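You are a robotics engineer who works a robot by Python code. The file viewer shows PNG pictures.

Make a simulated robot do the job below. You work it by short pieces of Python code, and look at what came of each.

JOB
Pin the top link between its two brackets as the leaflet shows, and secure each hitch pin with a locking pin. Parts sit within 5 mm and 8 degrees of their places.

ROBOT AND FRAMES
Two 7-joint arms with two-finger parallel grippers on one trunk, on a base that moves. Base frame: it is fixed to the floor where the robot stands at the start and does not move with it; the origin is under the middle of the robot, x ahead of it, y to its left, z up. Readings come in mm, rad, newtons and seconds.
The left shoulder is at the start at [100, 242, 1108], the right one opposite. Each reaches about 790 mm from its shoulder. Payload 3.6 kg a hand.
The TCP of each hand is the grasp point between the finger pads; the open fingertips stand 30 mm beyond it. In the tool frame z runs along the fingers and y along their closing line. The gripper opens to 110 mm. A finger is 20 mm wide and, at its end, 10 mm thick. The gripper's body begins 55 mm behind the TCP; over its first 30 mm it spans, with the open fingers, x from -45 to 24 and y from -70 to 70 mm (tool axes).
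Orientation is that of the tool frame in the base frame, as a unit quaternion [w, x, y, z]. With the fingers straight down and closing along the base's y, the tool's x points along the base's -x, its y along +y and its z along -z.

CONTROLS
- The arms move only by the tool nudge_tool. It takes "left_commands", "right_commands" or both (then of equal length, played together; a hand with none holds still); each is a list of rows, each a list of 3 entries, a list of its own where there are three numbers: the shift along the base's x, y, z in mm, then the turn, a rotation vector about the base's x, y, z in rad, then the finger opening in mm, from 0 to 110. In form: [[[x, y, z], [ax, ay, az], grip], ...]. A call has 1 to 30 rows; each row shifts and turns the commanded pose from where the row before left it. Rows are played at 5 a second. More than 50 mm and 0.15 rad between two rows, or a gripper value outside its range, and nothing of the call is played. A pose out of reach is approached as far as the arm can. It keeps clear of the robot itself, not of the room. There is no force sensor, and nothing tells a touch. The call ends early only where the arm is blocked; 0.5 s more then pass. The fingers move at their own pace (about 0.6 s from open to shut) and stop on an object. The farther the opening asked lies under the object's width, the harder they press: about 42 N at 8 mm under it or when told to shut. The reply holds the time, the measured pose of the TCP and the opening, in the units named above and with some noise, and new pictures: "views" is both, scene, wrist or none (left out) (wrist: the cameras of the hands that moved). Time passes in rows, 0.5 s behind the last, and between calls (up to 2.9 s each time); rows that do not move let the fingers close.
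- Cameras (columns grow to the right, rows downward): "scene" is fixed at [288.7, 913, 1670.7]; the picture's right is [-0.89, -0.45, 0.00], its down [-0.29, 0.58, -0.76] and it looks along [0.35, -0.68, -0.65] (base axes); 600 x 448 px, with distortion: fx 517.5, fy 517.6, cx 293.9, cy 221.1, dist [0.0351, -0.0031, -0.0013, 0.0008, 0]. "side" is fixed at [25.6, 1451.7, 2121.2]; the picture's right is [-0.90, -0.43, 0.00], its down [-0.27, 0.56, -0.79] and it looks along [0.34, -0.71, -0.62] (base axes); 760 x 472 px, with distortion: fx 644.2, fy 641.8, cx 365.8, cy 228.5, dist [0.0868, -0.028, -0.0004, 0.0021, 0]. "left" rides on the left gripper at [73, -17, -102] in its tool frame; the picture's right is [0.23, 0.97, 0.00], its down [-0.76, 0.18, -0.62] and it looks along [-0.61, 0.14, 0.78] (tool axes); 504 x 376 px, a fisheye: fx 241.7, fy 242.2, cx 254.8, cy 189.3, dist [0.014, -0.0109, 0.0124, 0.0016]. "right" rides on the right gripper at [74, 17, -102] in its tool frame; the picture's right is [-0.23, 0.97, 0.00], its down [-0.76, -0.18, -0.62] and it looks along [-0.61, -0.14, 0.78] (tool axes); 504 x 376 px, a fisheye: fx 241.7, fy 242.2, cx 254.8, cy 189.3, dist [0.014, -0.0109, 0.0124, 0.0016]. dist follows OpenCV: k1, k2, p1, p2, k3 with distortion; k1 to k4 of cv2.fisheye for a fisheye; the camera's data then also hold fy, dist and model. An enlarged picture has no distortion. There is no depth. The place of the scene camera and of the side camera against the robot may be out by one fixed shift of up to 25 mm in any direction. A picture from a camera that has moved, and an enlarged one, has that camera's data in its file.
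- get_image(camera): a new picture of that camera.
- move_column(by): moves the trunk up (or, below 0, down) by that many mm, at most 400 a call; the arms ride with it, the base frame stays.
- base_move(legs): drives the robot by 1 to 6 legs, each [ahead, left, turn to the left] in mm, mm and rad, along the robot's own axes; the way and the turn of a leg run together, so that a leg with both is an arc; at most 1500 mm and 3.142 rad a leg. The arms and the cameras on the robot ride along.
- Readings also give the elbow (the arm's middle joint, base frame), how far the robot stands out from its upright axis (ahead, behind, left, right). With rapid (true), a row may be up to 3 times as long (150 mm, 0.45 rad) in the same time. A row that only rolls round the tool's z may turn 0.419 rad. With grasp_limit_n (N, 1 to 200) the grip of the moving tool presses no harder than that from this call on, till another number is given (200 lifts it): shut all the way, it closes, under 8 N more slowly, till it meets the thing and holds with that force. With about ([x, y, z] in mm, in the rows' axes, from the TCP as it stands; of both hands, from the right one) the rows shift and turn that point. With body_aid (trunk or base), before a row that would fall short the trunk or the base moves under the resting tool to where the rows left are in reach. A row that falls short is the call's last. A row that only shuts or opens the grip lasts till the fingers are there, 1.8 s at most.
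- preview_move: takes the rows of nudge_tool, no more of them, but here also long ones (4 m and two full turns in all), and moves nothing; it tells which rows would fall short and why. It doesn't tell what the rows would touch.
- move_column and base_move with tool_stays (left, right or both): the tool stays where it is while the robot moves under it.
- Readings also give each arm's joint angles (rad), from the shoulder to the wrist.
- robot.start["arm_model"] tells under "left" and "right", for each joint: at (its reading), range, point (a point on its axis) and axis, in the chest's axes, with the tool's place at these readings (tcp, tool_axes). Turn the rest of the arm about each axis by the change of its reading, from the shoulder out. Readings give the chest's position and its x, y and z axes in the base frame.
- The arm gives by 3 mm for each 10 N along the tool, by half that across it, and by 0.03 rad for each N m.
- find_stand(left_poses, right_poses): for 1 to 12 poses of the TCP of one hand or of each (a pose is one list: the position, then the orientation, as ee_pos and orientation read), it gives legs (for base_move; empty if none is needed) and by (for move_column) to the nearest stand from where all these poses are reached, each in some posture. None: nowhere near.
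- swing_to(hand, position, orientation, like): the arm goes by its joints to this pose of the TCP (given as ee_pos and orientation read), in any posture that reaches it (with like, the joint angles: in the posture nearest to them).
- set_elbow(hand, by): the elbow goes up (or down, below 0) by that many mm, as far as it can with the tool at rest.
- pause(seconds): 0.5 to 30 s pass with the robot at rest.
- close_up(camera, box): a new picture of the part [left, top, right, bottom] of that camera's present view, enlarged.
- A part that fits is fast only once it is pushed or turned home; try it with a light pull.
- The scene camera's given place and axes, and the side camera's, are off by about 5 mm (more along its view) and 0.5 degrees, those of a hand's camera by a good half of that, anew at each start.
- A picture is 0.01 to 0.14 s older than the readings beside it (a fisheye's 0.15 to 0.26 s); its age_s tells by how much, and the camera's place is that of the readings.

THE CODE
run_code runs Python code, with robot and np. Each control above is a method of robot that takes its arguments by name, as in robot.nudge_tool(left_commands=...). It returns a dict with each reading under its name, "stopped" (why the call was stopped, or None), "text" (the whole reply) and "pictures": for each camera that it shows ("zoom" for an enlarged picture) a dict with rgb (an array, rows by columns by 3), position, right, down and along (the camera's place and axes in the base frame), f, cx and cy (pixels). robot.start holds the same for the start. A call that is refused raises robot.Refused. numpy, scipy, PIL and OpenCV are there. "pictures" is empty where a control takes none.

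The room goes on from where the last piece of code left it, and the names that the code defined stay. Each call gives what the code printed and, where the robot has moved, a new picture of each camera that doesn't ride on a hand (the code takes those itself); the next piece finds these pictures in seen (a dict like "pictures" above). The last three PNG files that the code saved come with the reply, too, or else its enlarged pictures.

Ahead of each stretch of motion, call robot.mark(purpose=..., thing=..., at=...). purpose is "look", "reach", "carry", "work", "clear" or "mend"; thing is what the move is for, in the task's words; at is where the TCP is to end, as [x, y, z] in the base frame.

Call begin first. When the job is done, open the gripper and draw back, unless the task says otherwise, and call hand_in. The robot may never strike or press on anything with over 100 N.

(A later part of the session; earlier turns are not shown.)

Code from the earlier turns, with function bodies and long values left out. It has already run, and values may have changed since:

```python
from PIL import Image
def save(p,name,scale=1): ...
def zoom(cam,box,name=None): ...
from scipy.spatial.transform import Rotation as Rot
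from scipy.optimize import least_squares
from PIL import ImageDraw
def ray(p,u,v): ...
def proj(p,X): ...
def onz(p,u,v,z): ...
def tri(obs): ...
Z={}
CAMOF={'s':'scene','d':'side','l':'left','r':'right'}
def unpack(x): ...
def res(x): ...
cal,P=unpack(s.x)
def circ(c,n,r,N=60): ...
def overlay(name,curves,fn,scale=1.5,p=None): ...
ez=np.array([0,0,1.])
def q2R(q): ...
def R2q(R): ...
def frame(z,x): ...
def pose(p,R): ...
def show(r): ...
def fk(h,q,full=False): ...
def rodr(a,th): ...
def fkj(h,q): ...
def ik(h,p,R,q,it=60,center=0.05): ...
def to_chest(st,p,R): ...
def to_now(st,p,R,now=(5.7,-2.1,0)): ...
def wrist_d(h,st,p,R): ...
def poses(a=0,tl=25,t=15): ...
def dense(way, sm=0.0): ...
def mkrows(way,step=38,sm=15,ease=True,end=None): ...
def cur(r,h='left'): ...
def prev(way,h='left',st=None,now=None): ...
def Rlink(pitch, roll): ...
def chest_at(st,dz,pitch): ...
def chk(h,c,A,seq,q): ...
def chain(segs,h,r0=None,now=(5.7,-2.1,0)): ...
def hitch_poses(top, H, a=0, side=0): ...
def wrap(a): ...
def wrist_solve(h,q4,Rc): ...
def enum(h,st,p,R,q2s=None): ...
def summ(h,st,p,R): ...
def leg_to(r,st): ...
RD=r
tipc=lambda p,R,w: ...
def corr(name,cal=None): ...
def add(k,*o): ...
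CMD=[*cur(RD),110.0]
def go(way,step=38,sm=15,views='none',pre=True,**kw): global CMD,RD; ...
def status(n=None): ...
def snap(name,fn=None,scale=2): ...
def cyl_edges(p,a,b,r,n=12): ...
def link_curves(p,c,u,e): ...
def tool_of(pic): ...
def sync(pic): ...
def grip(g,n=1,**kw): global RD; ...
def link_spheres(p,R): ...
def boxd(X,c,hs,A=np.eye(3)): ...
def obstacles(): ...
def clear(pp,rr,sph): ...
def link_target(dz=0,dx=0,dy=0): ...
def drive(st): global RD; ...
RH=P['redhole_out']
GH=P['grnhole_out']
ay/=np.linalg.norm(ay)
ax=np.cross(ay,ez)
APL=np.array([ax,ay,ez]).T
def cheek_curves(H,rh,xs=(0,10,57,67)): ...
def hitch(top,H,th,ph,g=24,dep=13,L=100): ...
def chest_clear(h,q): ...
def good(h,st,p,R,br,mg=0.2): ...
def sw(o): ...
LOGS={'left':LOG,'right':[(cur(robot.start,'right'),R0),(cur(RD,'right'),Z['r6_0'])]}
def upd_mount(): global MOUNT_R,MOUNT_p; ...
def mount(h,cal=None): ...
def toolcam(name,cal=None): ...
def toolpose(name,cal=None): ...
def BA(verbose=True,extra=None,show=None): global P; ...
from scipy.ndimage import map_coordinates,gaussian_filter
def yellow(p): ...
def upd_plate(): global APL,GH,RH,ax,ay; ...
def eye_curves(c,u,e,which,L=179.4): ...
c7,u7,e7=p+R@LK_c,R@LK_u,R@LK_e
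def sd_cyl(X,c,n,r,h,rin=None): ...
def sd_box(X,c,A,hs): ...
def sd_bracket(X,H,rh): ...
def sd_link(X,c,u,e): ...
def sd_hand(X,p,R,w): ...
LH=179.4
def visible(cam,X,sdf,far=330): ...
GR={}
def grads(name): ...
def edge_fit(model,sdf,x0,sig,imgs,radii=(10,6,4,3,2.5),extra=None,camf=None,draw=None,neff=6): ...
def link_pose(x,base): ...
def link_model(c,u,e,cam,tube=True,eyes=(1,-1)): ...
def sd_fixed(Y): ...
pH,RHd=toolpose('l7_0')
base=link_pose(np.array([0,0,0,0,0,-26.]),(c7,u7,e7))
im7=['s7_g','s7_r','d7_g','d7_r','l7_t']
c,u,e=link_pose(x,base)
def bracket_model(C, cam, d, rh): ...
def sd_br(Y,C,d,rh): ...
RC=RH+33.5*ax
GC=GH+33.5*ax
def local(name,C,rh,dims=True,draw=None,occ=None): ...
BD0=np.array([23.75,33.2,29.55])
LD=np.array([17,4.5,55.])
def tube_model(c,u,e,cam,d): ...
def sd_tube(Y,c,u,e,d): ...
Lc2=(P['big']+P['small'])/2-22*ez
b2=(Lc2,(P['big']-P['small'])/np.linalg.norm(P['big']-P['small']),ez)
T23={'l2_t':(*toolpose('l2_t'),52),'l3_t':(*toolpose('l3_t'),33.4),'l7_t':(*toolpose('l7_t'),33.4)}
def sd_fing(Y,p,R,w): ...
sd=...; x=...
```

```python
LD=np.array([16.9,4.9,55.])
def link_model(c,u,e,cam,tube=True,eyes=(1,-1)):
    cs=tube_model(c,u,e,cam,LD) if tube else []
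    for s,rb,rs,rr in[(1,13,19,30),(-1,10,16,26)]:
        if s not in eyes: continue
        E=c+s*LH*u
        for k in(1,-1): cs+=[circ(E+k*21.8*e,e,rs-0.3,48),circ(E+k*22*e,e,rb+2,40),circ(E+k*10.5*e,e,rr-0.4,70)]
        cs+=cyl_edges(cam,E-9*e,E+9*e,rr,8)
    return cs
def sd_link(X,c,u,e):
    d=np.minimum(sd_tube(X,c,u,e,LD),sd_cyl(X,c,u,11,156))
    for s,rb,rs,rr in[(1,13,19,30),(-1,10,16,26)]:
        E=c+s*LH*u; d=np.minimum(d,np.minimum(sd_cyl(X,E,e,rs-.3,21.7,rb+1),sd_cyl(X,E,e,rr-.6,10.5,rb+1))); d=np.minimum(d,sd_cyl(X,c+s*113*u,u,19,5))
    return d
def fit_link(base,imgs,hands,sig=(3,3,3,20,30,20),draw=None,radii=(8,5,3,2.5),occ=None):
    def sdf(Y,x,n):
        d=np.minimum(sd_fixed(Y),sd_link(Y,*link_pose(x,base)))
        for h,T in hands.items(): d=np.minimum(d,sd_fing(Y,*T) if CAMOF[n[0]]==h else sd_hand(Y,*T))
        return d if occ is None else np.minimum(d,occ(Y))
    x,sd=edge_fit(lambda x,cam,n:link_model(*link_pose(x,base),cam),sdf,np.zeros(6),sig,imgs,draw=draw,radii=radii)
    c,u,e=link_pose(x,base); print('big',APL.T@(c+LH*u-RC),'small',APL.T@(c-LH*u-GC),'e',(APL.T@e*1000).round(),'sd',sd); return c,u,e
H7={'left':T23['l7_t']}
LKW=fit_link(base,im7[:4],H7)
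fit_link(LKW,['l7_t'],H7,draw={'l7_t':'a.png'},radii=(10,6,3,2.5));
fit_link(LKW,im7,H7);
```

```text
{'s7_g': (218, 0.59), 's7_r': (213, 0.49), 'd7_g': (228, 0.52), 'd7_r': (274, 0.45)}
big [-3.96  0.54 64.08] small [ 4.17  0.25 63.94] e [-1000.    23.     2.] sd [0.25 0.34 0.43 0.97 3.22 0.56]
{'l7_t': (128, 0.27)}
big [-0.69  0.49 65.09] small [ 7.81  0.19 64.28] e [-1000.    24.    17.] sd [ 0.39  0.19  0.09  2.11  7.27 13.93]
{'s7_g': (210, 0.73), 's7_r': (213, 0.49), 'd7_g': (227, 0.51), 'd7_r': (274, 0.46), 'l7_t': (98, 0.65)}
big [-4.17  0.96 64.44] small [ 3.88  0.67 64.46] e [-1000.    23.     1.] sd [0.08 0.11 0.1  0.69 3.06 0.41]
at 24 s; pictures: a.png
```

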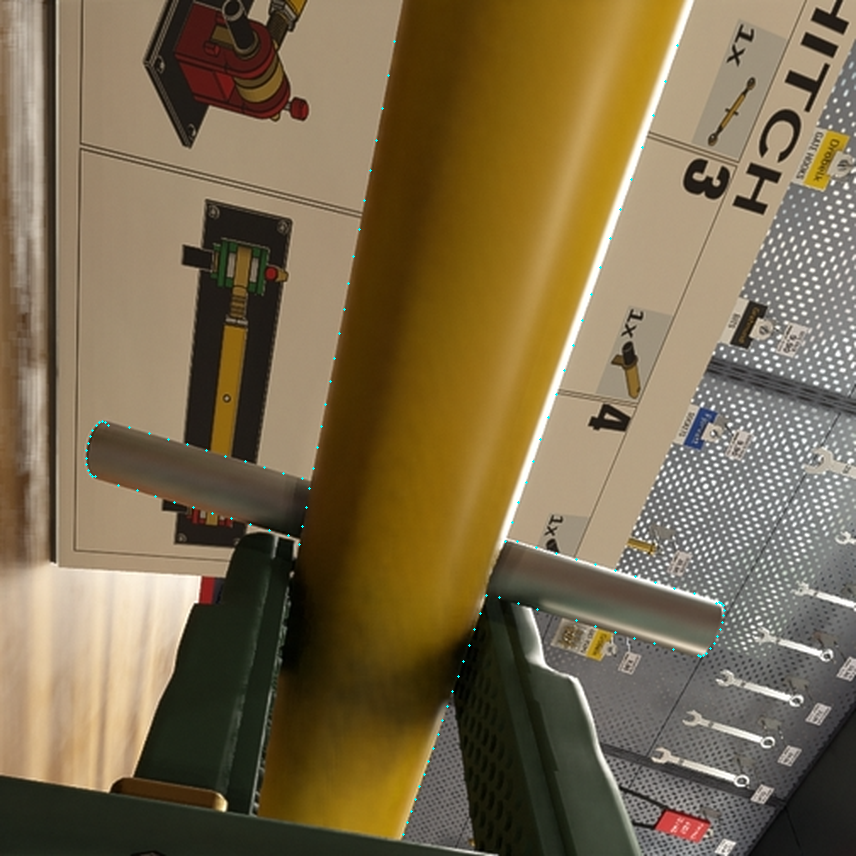

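```python
def link_move(LKW,big,small,roll=0.0,frac=1):
    # rigid motion that takes the measured link to the wanted eye offsets (plate axes)
    c,u,e=LKW; B_=RC+APL@np.array(big,float); S_=GC+APL@np.array(small,float); c2=(B_+S_)/2; u2=(B_-S_)/np.linalg.norm(B_-S_)
    e2=-ax+roll*ez; e2=e2-u2*(e2@u2); e2/=np.linalg.norm(e2)
    dR=np.array([u2,e2,np.cross(u2,e2)]).T@np.array([u,e,np.cross(u,e)]); return c2+dR@(CMD[0]-c),dR@CMD[1],(c2,u2,e2)
LKW=fit_link(base,im7[:4],H7)
p,R,pred=link_move(LKW,[0,0,53],[0,0,53]); print(p-CMD[0],Rot.from_matrix(R@CMD[1].T).as_rotvec())
go([(p,R,0)],step=6)
def look_link(k,pred,draw=True,extra=(),hands=None):
    snap(f'l{k}_0'); Z[f's{k}_g']=zoom('scene',[135,345,235,440]); Z[f's{k}_r']=zoom('scene',[255,205,345,295]); Z[f'd{k}_g']=zoom('side',[255,303,335,383]); Z[f'd{k}_r']=zoom('side',[325,218,400,293])
    Hs=hands or {'left':(*toolpose(f'l{k}_0'),RD['left_grip_width'])}
    return fit_link(pred,[f's{k}_g',f's{k}_r',f'd{k}_g',f'd{k}_r']+list(extra),Hs,sig=(2,1,1,10,10,15),draw={f's{k}_g':'a.png',f's{k}_r':'b.png'} if draw else None)
LKW=look_link(8,pred)
```

```text
{'s7_g': (218, 0.59), 's7_r': (213, 0.49), 'd7_g': (228, 0.52), 'd7_r': (274, 0.45)}
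big [-3.96  0.54 64.08] small [ 4.17  0.25 63.94] e [-1000.    23.     2.] sd [0.25 0.34 0.43 0.97 3.22 0.56]
[  0.29  -0.81 -11.05] [ 0.   -0.    0.02]
rows 2 t 24.4 stopped None tcp [ 614.9  405.3 1036.5] -cmd [-1.15 -0.64 -3.71] rot(mrad) [-7.41  7.45 -1.37] grip 33.4
 q [1.206, 0.368, -0.524, 1.306, -2.581, 0.808, 1.316] elbow [164.1, 372.4, 964.2] chest [60.8, -53.0, 1111.4]
{'s8_g': (213, 0.66), 's8_r': (225, 0.49), 'd8_g': (225, 0.65), 'd8_r': (275, 0.48)}
big [-0.9   0.21 53.97] small [ 0.85  0.   53.63] e [-1000.     5.    -1.] sd [0.23 0.3  0.39 0.93 3.08 0.53]
at 24 s; pictures: scene, side, a.png, b.png
```

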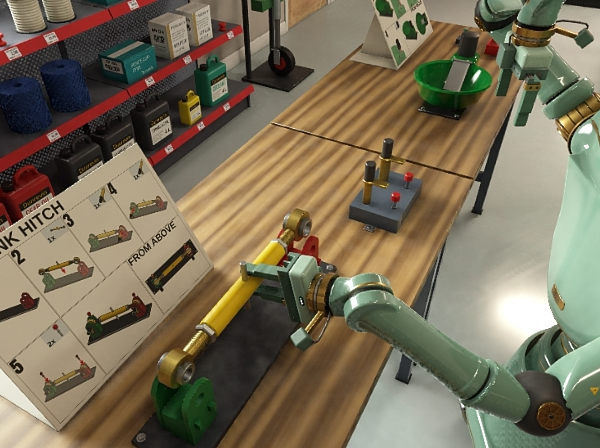

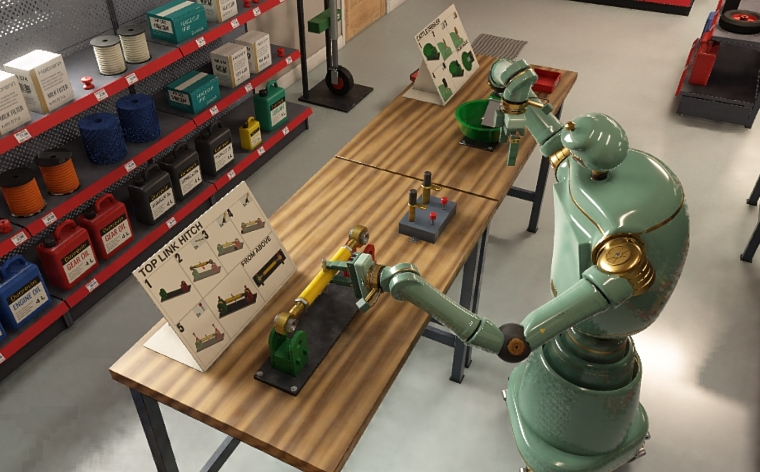

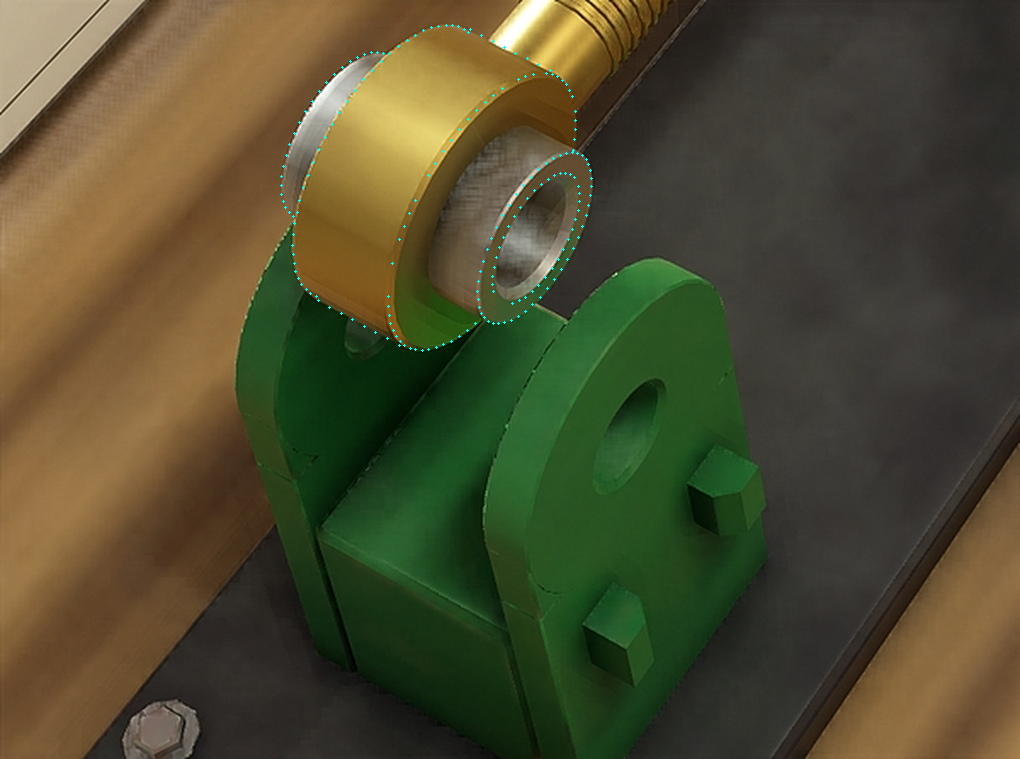

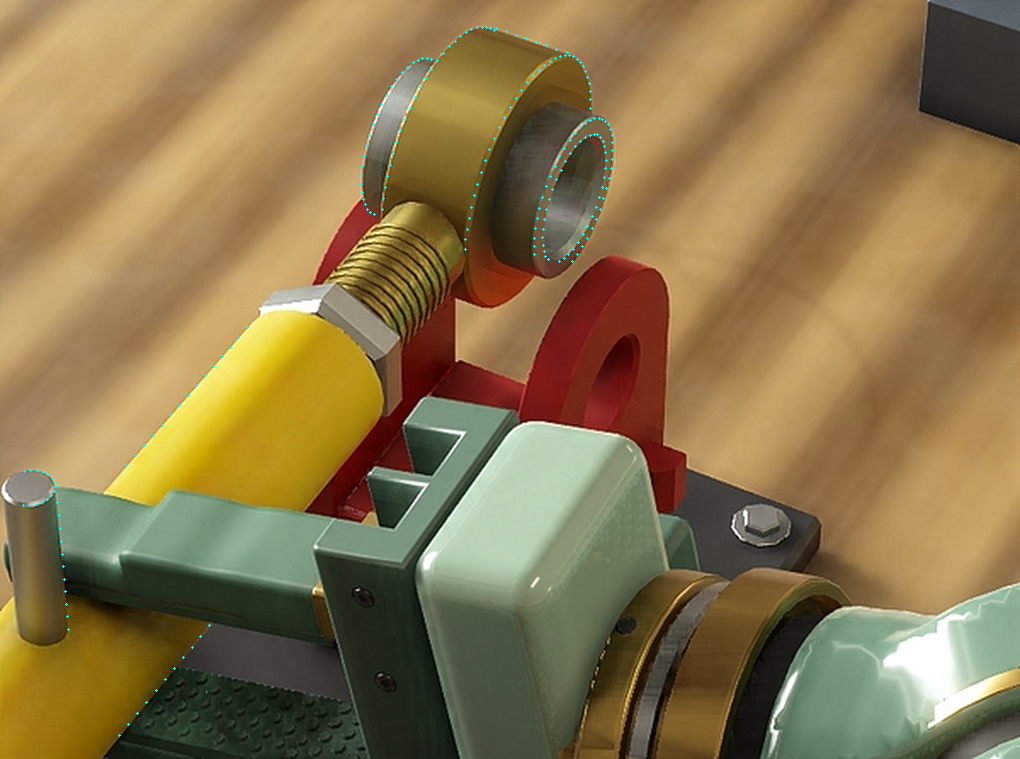

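```python
p1_,R1_,_=link_move(LKW,[0.1,0,51],[-0.1,0,51]); p,R,pred=link_move(LKW,[0.1,0,38],[-0.1,0,38])
go([(p1_,R1_,0),(p,R,0)],step=5,sm=0)
LKW=look_link(9,pred)
```

```text
rows 5 t 26.5 stopped None tcp [ 613.5  406.5 1022.5] -cmd [-2.69  0.77 -1.91] rot(mrad) [0.57 6.59 2.32] grip 33.4
 q [1.176, 0.363, -0.518, 1.306, -2.594, 0.778, 1.316] elbow [161.2, 370.7, 957.8] chest [60.8, -52.9, 1111.5]
{'s9_g': (209, 0.57), 's9_r': (218, 0.49), 'd9_g': (220, 0.62), 'd9_r': (253, 0.49)}
big [-0.1   0.41 37.9 ] small [-0.95  0.21 38.89] e [-1000.    -2.    -3.] sd [0.22 0.3  0.39 0.92 3.21 0.53]
at 27 s; pictures: scene, side, a.png, b.png
```

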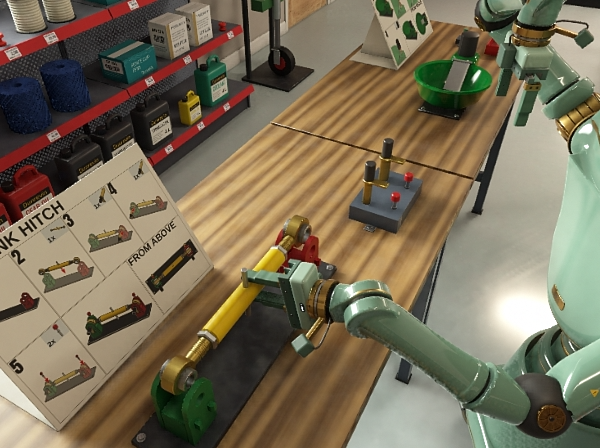

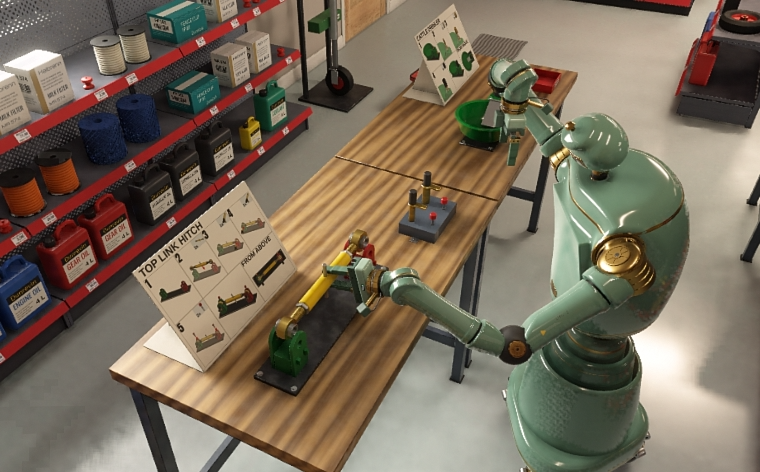

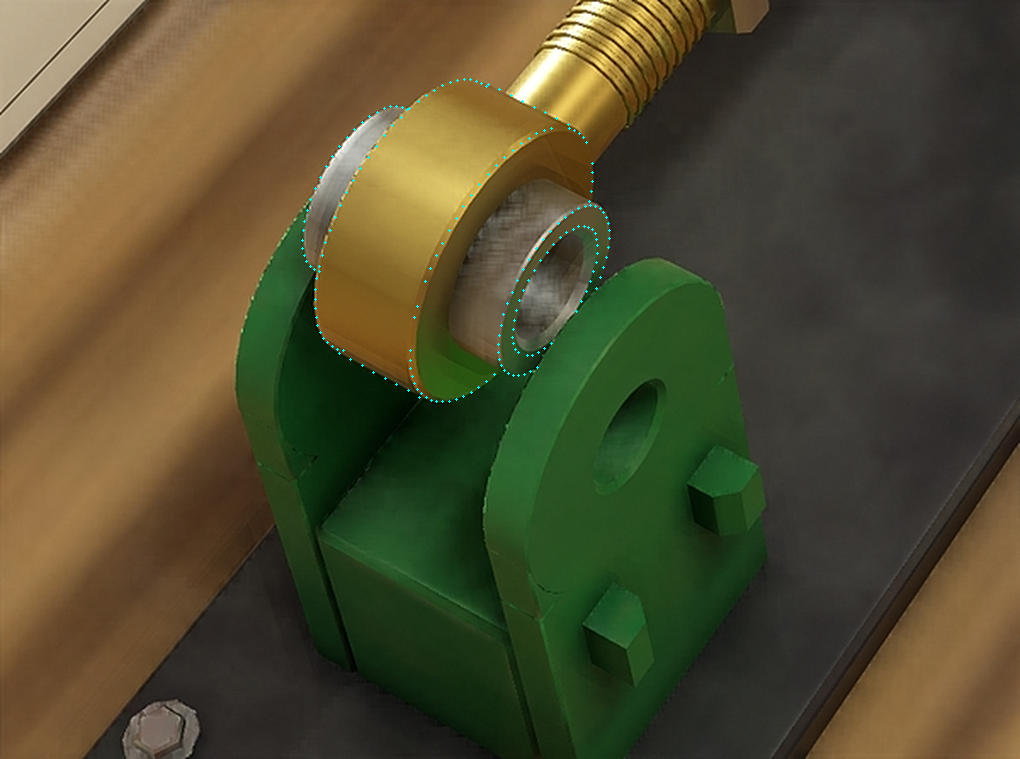

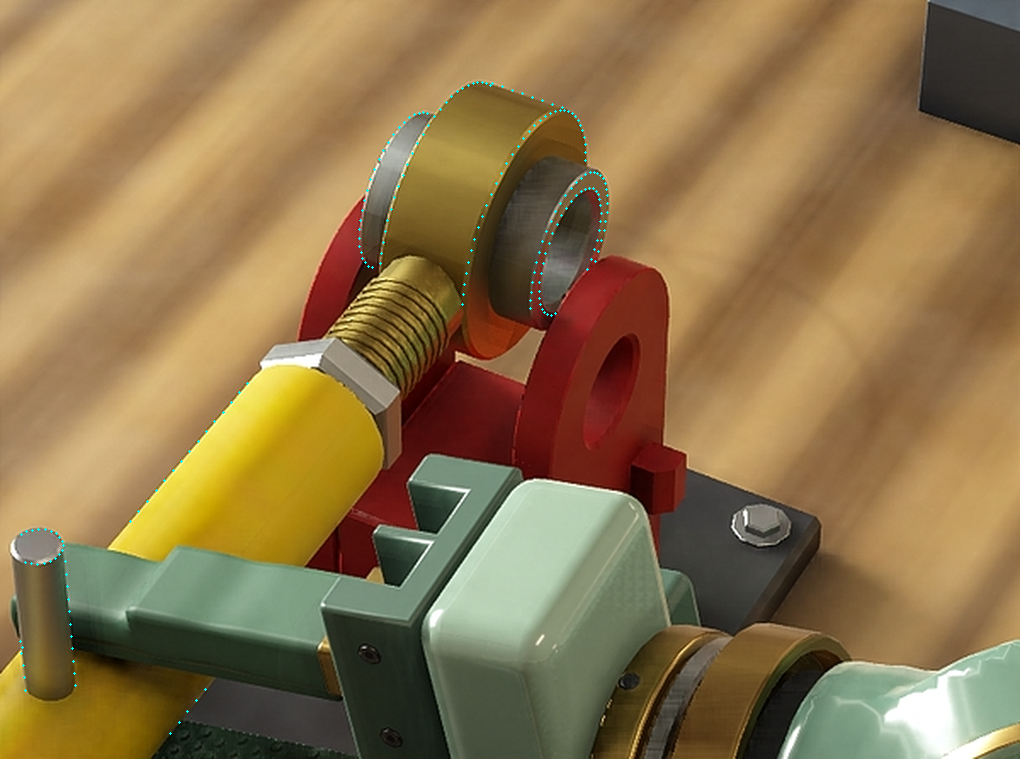

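```python
p,R,pred=link_move(LKW,[0.1,0,0],[0.1,0,0])
go([(p,R,0)],step=12)
LKW=look_link(10,pred)
```

```text
rows 5 t 27.9 stopped None tcp [615.  405.9 985. ] -cmd [-1.78  0.44 -1.12] rot(mrad) [3.25 3.68 4.69] grip 33.4
 q [1.112, 0.346, -0.51, 1.276, -2.569, 0.695, 1.288] elbow [152.9, 363.8, 938.9] chest [60.7, -52.9, 1111.5]
{'s10_g': (131, 0.69), 's10_r': (147, 0.56), 'd10_g': (171, 0.53), 'd10_r': (171, 0.47)}
big [ 0.61 -0.63  0.09] small [-0.18 -0.83  1.44] e [-1000.    -2.     2.] sd [0.25 0.32 0.43 1.1  3.47 0.69]
at 28 s; pictures: scene, side, a.png, b.png
```

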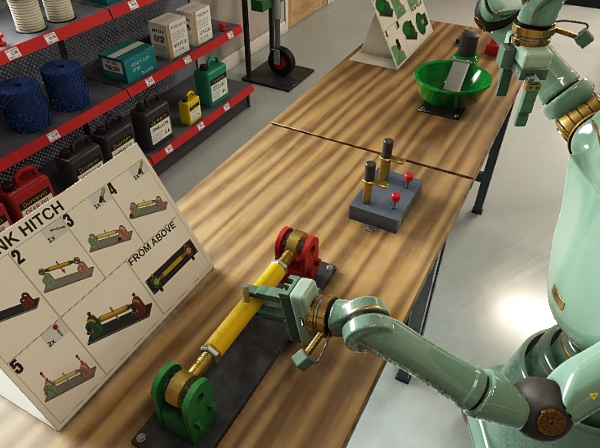

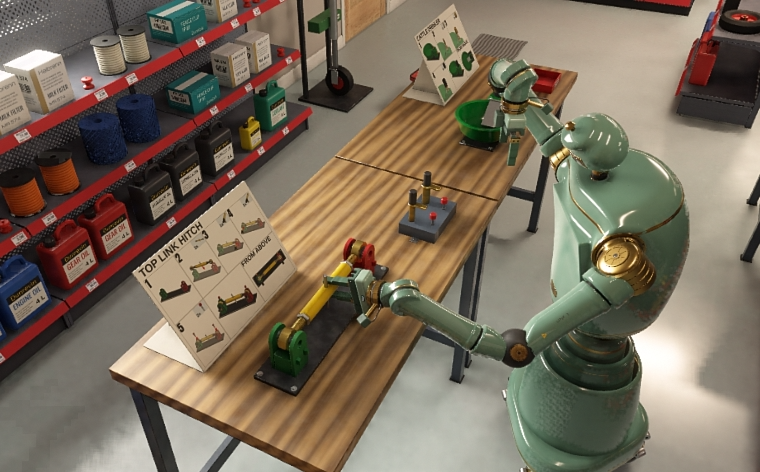

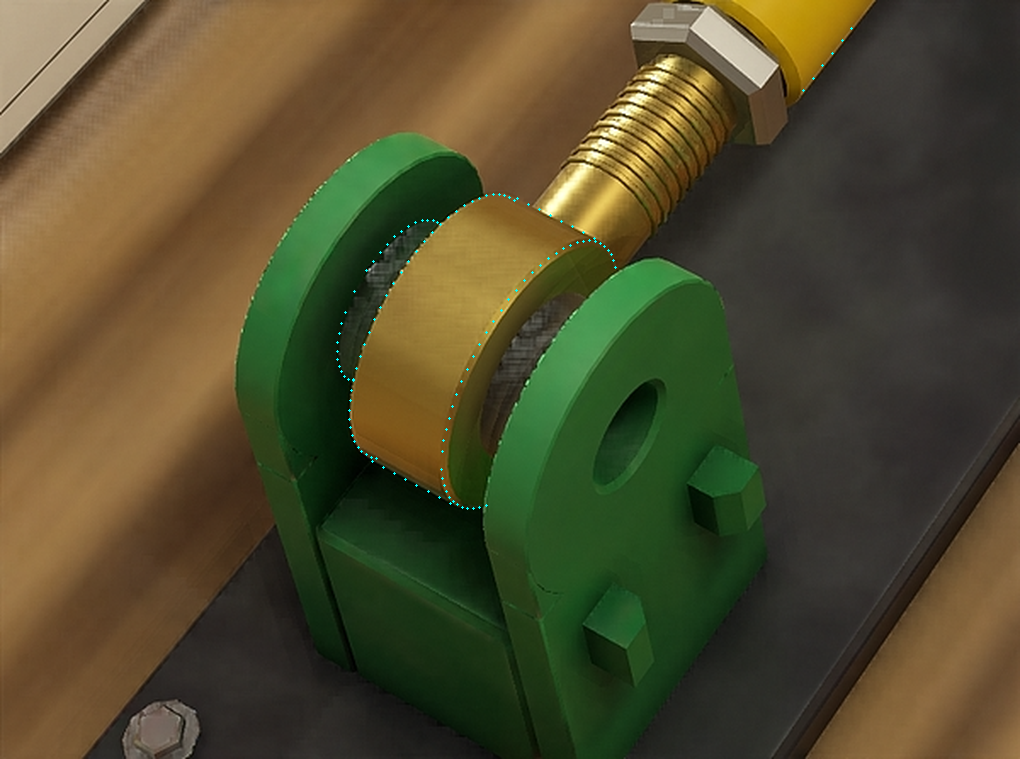

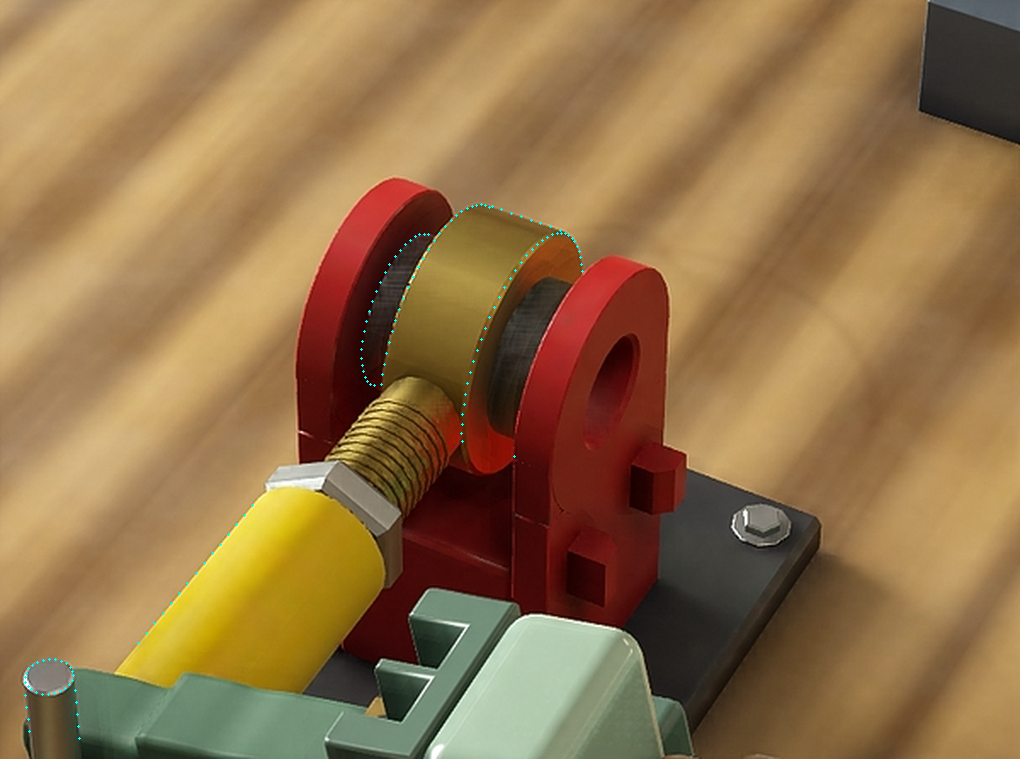

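```python
PD={'thick':np.array([12,45,5,16.5,9,46,12.5]),'thin':np.array([12,45,5,13.5,9,46,9.5])}
PL={'thick':[95,10,8],'thin':[95,10,5]}   # length beyond the collar, taper length, tip radius
def pin_model(T,a,f,cam,d,tip=None,shank=55):
    hr,hl,ct,cr,fw,fl,r=d; s=np.cross(a,f); cs=[circ(T,a,hr-1.9,40),circ(T+1.9*a,a,hr,44)]+cyl_edges(cam,T+4*a,T+(hl-2)*a,hr,20)
    th=np.linspace(0.75,2*np.pi-0.75,40)
    for z in(hl+0.4,hl+ct-0.4):
        c=T+z*a; cs.append(c+(cr-.4)*(np.outer(np.cos(th),f)+np.outer(np.sin(th),s)))
        cs+=[np.linspace(c+k*(fw-.4)*s+(cr+1)*f,c+k*(fw-.4)*s+(fl-2)*f,14) for k in(1,-1)]+[np.linspace(c+(fw-2)*s+(fl-.4)*f,c-(fw-2)*s+(fl-.4)*f,8)]
    L=shank if tip is None else tip[0]-tip[1]
    cs+=cyl_edges(cam,T+(hl+ct+3)*a,T+(hl+ct+L-1)*a,r,36)
    if tip is not None:
        E=T+(hl+ct+tip[0])*a; cs.append(circ(E,a,tip[2],30))
        e1=cyl_edges(cam,E-tip[1]*a,E,r,2); e2=cyl_edges(cam,E-tip[1]*a,E,tip[2],2); cs+=[np.linspace(e1[k][0],e2[k][1],10)[1:-1] for k in(0,1)]
    return cs
def sd_pin(Y,T,a,f,d,tip=None):
    hr,hl,ct,cr,fw,fl,r=d; z=(Y-T)@a; rad=np.linalg.norm(Y-T-z[...,None]*a,axis=-1); L=95 if tip is None else tip[0]
    h=np.maximum(np.maximum(rad-hr+.2,np.maximum(.2-z,z-hl)),(rad-hr+2.2-z)*.7)
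    sh=np.maximum(rad-r+.2,np.maximum(hl-z,z-(hl+ct+L)+.2))
    if tip is not None: sh=np.maximum(sh,rad+.3-(tip[2]+(r-tip[2])*(hl+ct+L-z)/tip[1]))
    c=T+(hl+ct/2)*a
    return np.minimum(np.minimum(h,sh),np.minimum(sd_cyl(Y,c,a,cr-.7,ct/2-.6),sd_box(Y,c+f*fl/2,np.array([f,np.cross(a,f),a]).T,[fl/2-.7,fw-.7,ct/2-.6])))
def pin_pose(x,base):
    T,a,f=base; Rr=Rot.from_rotvec(APL@x[3:6]*1e-3).as_matrix(); c=T+24*a; return c+APL@x[:3]-24*Rr@a,Rr@a,Rr@f
PINW={}
for k in('thick','thin'):
    base_=(P[k+'_top'],-ez,-ax); ims=['s_pins','l1_blk','l5_blk','r6_blk','r_blk','d_blk']
    x,sd=edge_fit(lambda x,cam,n:pin_model(*pin_pose(x,base_),cam,PD[k]+x[6:]),lambda Y,x,n:sd_pin(Y,*pin_pose(x,base_),PD[k]+x[6:]),np.zeros(13),[1,1,1,10,10,100,.5,2,1,1,1.5,3,.5],ims,draw={'s_pins':'a.png' if k=='thick' else 'c.png','l1_blk':'b.png'},radii=(8,5,3,2.5,2))
    PINW[k]=pin_pose(x,base_); PD[k]=PD[k]+x[6:]; print(k,x[:6],PD[k],PINW[k])
```

```text
{'s_pins': (283, 0.46), 'l1_blk': (245, 0.54), 'l5_blk': (286, 0.71), 'r6_blk': (267, 0.47), 'r_blk': (275, 0.46), 'd_blk': (285, 0.46)}
thick [-0.11 -0.02  1.19  3.44 -2.56 16.82] [11.91 45.08  4.59 16.92  9.83 46.02 12.5 ] (array([ 577.2 , -133.09, 1027.81]), array([ 0.,  0., -1.]), array([-1.  ,  0.01, -0.  ]))
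{'s_pins': (278, 0.47), 'l1_blk': (256, 0.49), 'l5_blk': (255, 0.5), 'r6_blk': (232, 0.76), 'r_blk': (245, 0.48), 'd_blk': (271, 0.26)}
thin [-0.23  0.    1.33  5.5  -1.95  2.52] [12.   44.91  4.4  13.8  10.2  46.2   9.48] (array([ 580.6 ,  -23.19, 1027.95]), array([ 0.  ,  0.01, -1.  ]), array([-1.  ,  0.03, -0.  ]))
at 28 s; pictures: a.png, c.png, b.png
```

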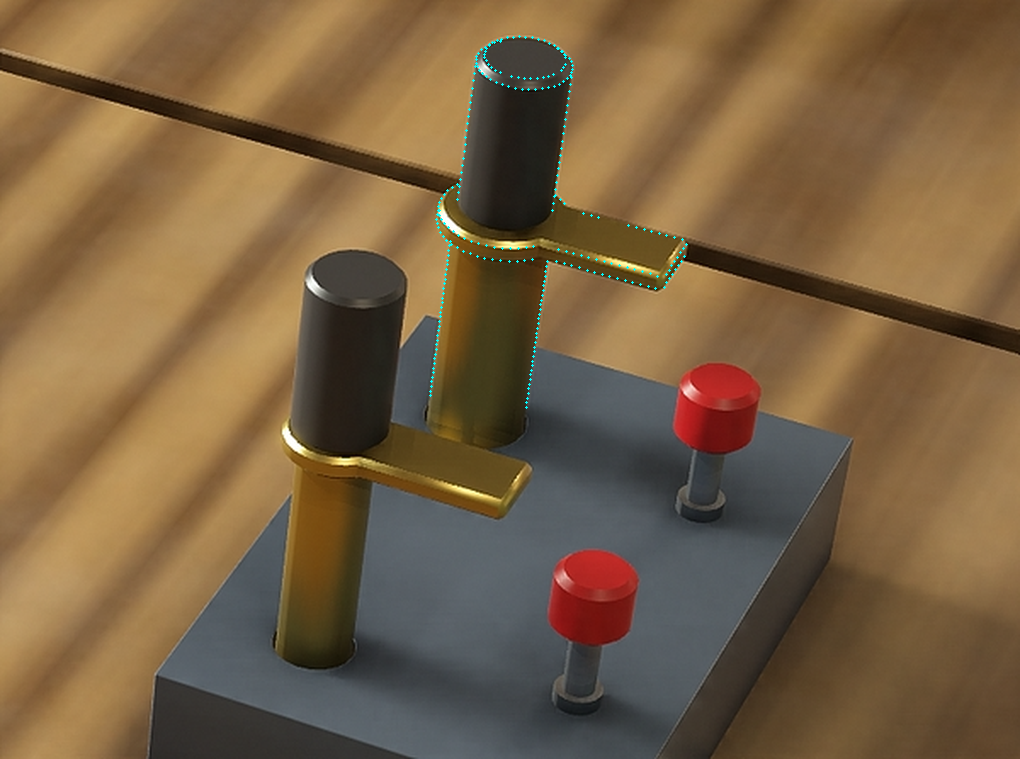

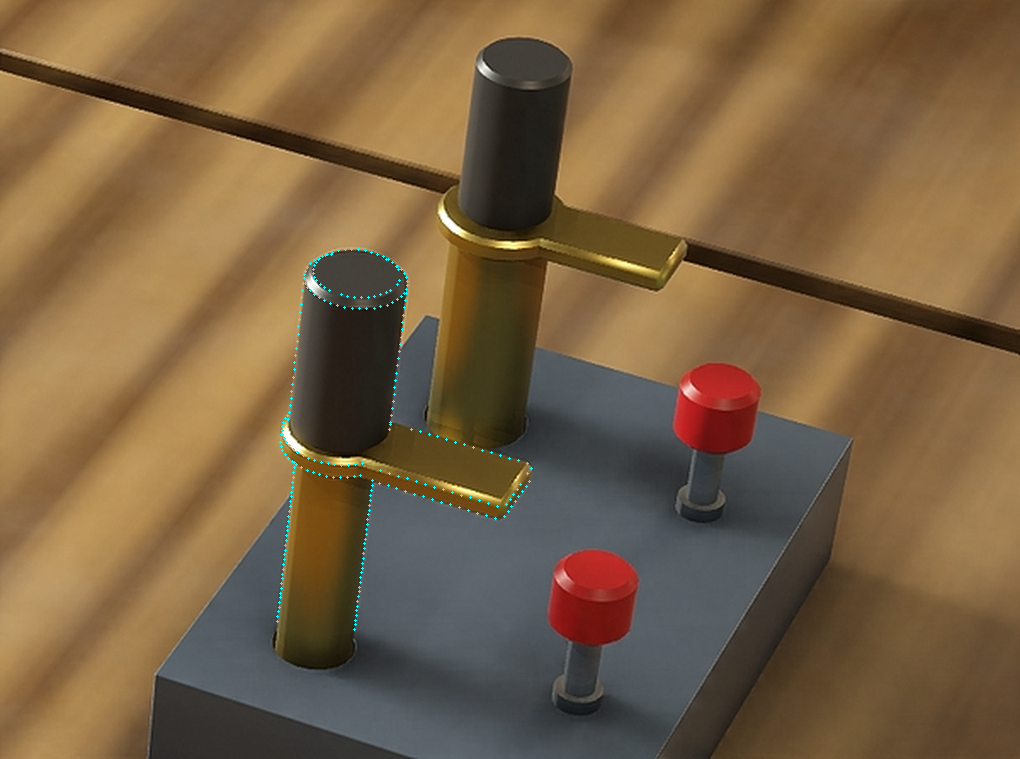

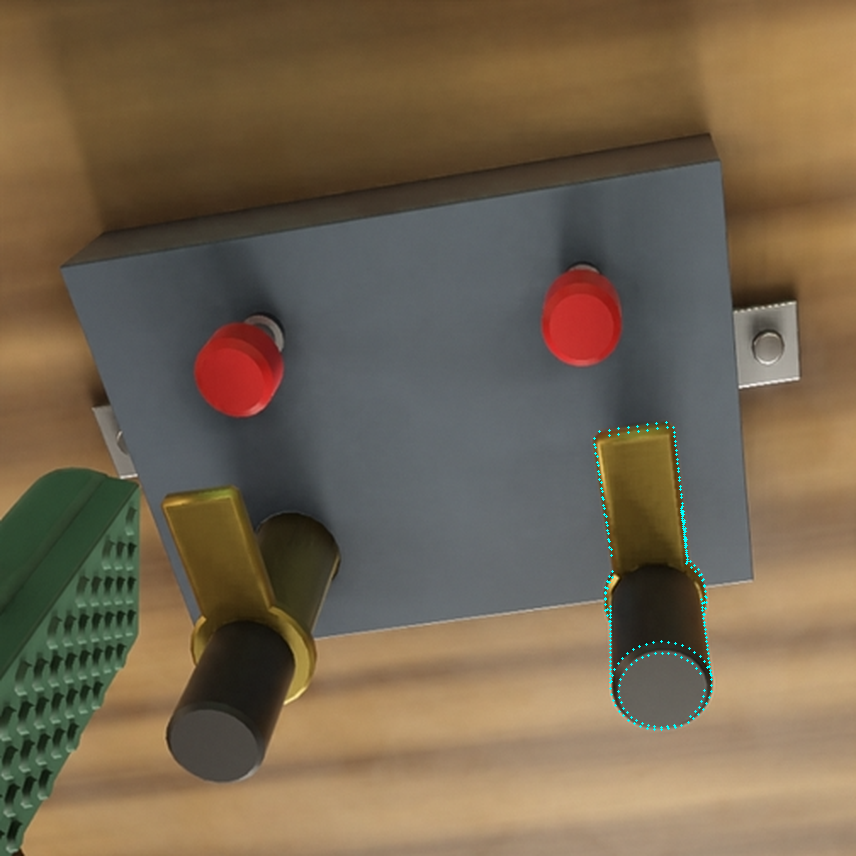

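```python
for k in PD: PD[k][1]=44;PD[k][2]=4.5;PD[k][4]=10;PD[k][0]=12; PINW[k]=(PINW[k][0]-1.1*ez,-ez,PINW[k][2]*[1,1,0])
stN=tuple(RD['robot x, y, heading']); qr=np.array(RD['right_joint angles']); print(stN,qr,RD['right_ee_pos'])
Hh=hitch(PINW['thick'][0],RH,25,90,g=22,dep=15)
def simswing(h,q1,q2,st):
    _,_,c,A=to_chest(st,np.zeros(3),np.eye(3)); out=[]
    for s in np.linspace(0,1,11):
        T,Rt,J,pp=fkj(h,q1+(q2-q1)*s); out.append((c+A@T,A@Rt[:,2],c+A@pp[3],c+A@pp[5]))
    a,b=out[0][0],out[-1][0]; d=(b-a)/np.linalg.norm(b-a)
    dev=max(np.linalg.norm(o[0]-a-d*np.clip((o[0]-a)@d,0,np.linalg.norm(b-a))) for o in out); return dev,out
for back in(100,130):
    tp=Hh['pick'][0]-Hh['pick'][1][:,2]*back
    for x in good('right',stN,tp,Hh['pick'][1],-1,0.1):
        dev,out=simswing('right',qr,x[1],stN); print(back,tp,x[0],x[1],round(dev))
for o in out: print(o[0].round(),o[1],o[2].round(),o[3].round())
```

```text
(-13.5, -92.3, 0.453) [ 2.52  0.67 -1.3   1.97 -1.68  2.48 -2.56] [336.8, -86.6, 1216.4]
100 [ 575.68 -181.66 1108.93] 60 [ 1.64  1.12 -0.78  1.73  2.67 -2.31  0.45] 316
100 [ 575.68 -181.66 1108.93] 75 [ 2.08  1.22 -1.36  1.73  2.63 -2.    0.2 ] 306
100 [ 575.68 -181.66 1108.93] 90 [ 2.62  1.19 -2.05  1.73  2.67 -1.74 -0.02] 294
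130 [ 575.28 -194.34 1136.12] 75 [ 2.23  1.21 -1.47  1.68  2.72 -2.06  0.2 ] 313
130 [ 575.28 -194.34 1136.12] 90 [ 2.73  1.17 -2.12  1.68  2.76 -1.82 -0.02] 303
[ 328.  -91. 1217.] [-0. -0. -1.] [ 423. -337. 1288.] [ 329.  -90. 1407.]
[ 304.  -64. 1225.] [-0.27  0.17 -0.95] [ 420. -352. 1285.] [ 356.  -97. 1405.]
[ 278.  -31. 1262.] [-0.55  0.4  -0.73] [ 418. -367. 1280.] [ 383. -106. 1401.]
[ 280.    2. 1329.] [-0.69  0.64 -0.36] [ 415. -382. 1275.] [ 410. -119. 1397.]
[ 332.   23. 1402.] [-0.55  0.83  0.07] [ 412. -396. 1269.] [ 437. -135. 1390.]
[ 431.   23. 1446.] [-0.17  0.93  0.34] [ 408. -411. 1262.] [ 464. -153. 1382.]
[ 545.   -3. 1433.] [0.3  0.9  0.32] [ 404. -425. 1255.] [ 489. -174. 1371.]
[ 631.  -48. 1364.] [0.62 0.78 0.02] [ 400. -438. 1246.] [ 513. -197. 1359.]
[ 659.  -99. 1268.] [ 0.65  0.64 -0.4 ] [ 395. -451. 1237.] [ 535. -221. 1344.]
[ 631. -148. 1185.] [ 0.4   0.52 -0.75] [ 390. -463. 1226.] [ 555. -248. 1328.]
[ 575. -194. 1136.] [ 0.01  0.42 -0.91] [ 385. -475. 1215.] [ 573. -275. 1308.]
at 28 s; pictures: none, as the robot has not moved
```

```python
tp=Hh['pick'][0]-Hh['pick'][1][:,2]*115
like=[x for x in good('right',stN,tp,Hh['pick'][1],-1,0.1) if x[0]==75][0][1]
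robot.mark(purpose='reach',thing='thick hitch pin',at=[float(a) for a in Hh['pick'][0]])
try:
    r=robot.swing_to(hand='right',position=[float(a) for a in tp],orientation=R2q(Hh['pick'][1]),like=[float(a) for a in like]); RD=r; print(r['text'])
except robot.Refused as e: print('refused',e)
```

```text
time_s: 34.3
left_ee_pos: [615.1, 405.5, 985.0]
left_orientation: [0.436, 0.549, 0.552, 0.45]
left_grip_width: 33.4
left_joint angles: [1.122, 0.36, -0.531, 1.286, -2.571, 0.695, 1.314]
left_elbow: [154.3, 365.2, 942.5]
right_ee_pos: [576.0, -187.3, 1123.4]
right_orientation: [0.154, -0.679, 0.702, 0.151]
right_grip_width: 110.2
right_joint angles: [2.199, 1.239, -1.443, 1.737, 2.702, -2.04, 0.218]
right_elbow: [412.6, -467.4, 1160.2]
trunk travel left (down, up): [-225.0, 538.0]
robot x, y, heading: [-13.5, -92.3, 0.453]
stands out: [816.0, 326.0, 412.0, 592.0]
chest position: [62.5, -53.8, 1110.2]
chest axes: [[0.8765, 0.4241, -0.2276], [-0.4356, 0.9001, -0.0003], [0.2047, 0.0994, 0.9738]]
at 34 s; pictures: scene, side
```

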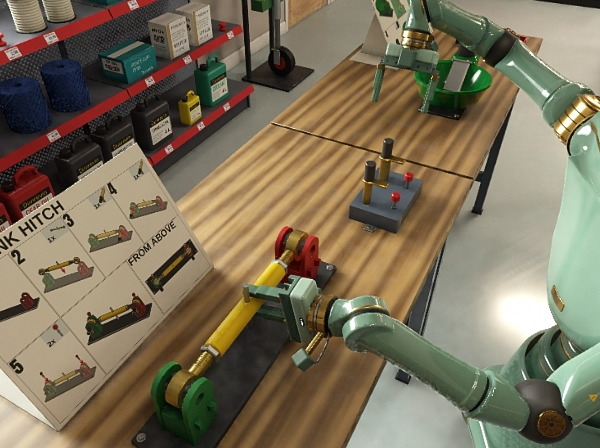

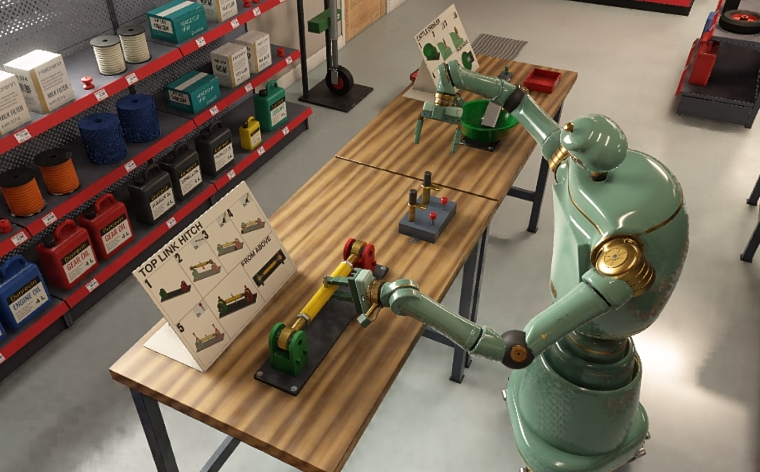

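```python
CM_={'left':CMD,'right':[*cur(RD,'right'),110.]}
def status(n=None,h='left'):
    p,R=cur(RD,h); C=CM_[h]; print(h,'rows',n,'t',RD['time_s'],'stopped',RD['stopped'],'tcp',p,'-cmd',p-C[0],'rot(mrad)',1e3*Rot.from_matrix(R@C[1].T).as_rotvec(),'grip',RD[h+'_grip_width']); print(' q',RD[h+'_joint angles'],'elbow',RD[h+'_elbow'],'chest',RD['chest position'])
    if RD['stopped'] or 'short' in RD['text']: print(RD['text'])
def go(h,way,step=38,sm=15,pre=True,dry=False,**kw):
    global RD
    C=CM_[h]; w=[tuple(C)]+[(np.array(p,float),R,g) for p,R,g in way]; rows,pp,rr=mkrows(w,step,sm); assert len(rows)<=30,len(rows)
    if pre or dry:
        tx=robot.preview_move(**{h+'_commands':rows})['text']
        if dry: print(len(rows),tx); return rows,pp,rr
        if 'every row' not in tx: print('NOT MOVED:',tx); return None
    RD=robot.nudge_tool(**{h+'_commands':rows},**kw); C[:]=[pp[-1],rr[-1],rows[-1][2]]; status(len(rows),h); return RD
def grip(h,g,n=1,**kw):
    global RD
    RD=robot.nudge_tool(**{h+'_commands':[[[0,0,0],[0,0,0],g]]*n},**kw); CM_[h][2]=g; status(None,h)
def snap(name,fn=None,scale=2):
    h=CAMOF[name[0]]; p=robot.get_image(camera=h)['pictures'][h]; Z[name]=p; LOGS[h].append((cur(RD,h),p))
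    if fn: save(p,fn,scale)
    return p
def sync(name):
    h=CAMOF[name[0]]; p,R=toolpose(name); C=CM_[h]; print('sync',h,p-C[0],1e3*Rot.from_matrix(R@C[1].T).as_rotvec()); C[0]=p;C[1]=R
def zoom_at(name,X,half,fn=None):
    # enlarge round the 3D points X in camera name[0]
    c=CAMOF[name[0]]; ref={'scene':'s_0','side':'d_0'}.get(c,name.split('_')[0]+'_0'); uv=proj(corr(ref),X); Hh_,W_=Z[ref]['rgb'].shape[:2]
    lo=uv.min(0)-half;hi=uv.max(0)+half; box=[int(max(lo[0],0)),int(max(lo[1],0)),int(min(hi[0],W_)),int(min(hi[1],Hh_))]
    Z[name]=zoom(c,box,fn); return box
snap('r11_0','a.png'); upd_mount()
T,a,f=PINW['thick']; zoom_at('r11_p',[T,T+100*a,PINW['thin'][0],P['knobB']],25)
c_=corr('r11_p'); overlay('r11_p',pin_model(T,a,f,c_,PD['thick'])+pin_model(*PINW['thin'],c_,PD['thin']),'b.png',1.8)
sync('r11_0')
mid=(np.array([500,40,1110.]),rodr(ay,np.pi/4)@Hh['pre'][1])
print(prev([tuple(CM_['right'])]+[(*w,40) for w in[Hh['pick'],Hh['lift'],mid,Hh['pre'],Hh['inn']]],'right'))
```

```text
sync right [-0.25  0.92 -1.14] [-1.95  0.16  1.5 ]
every row is in reach
at 34 s; pictures: scene, side, a.png, b.png
```

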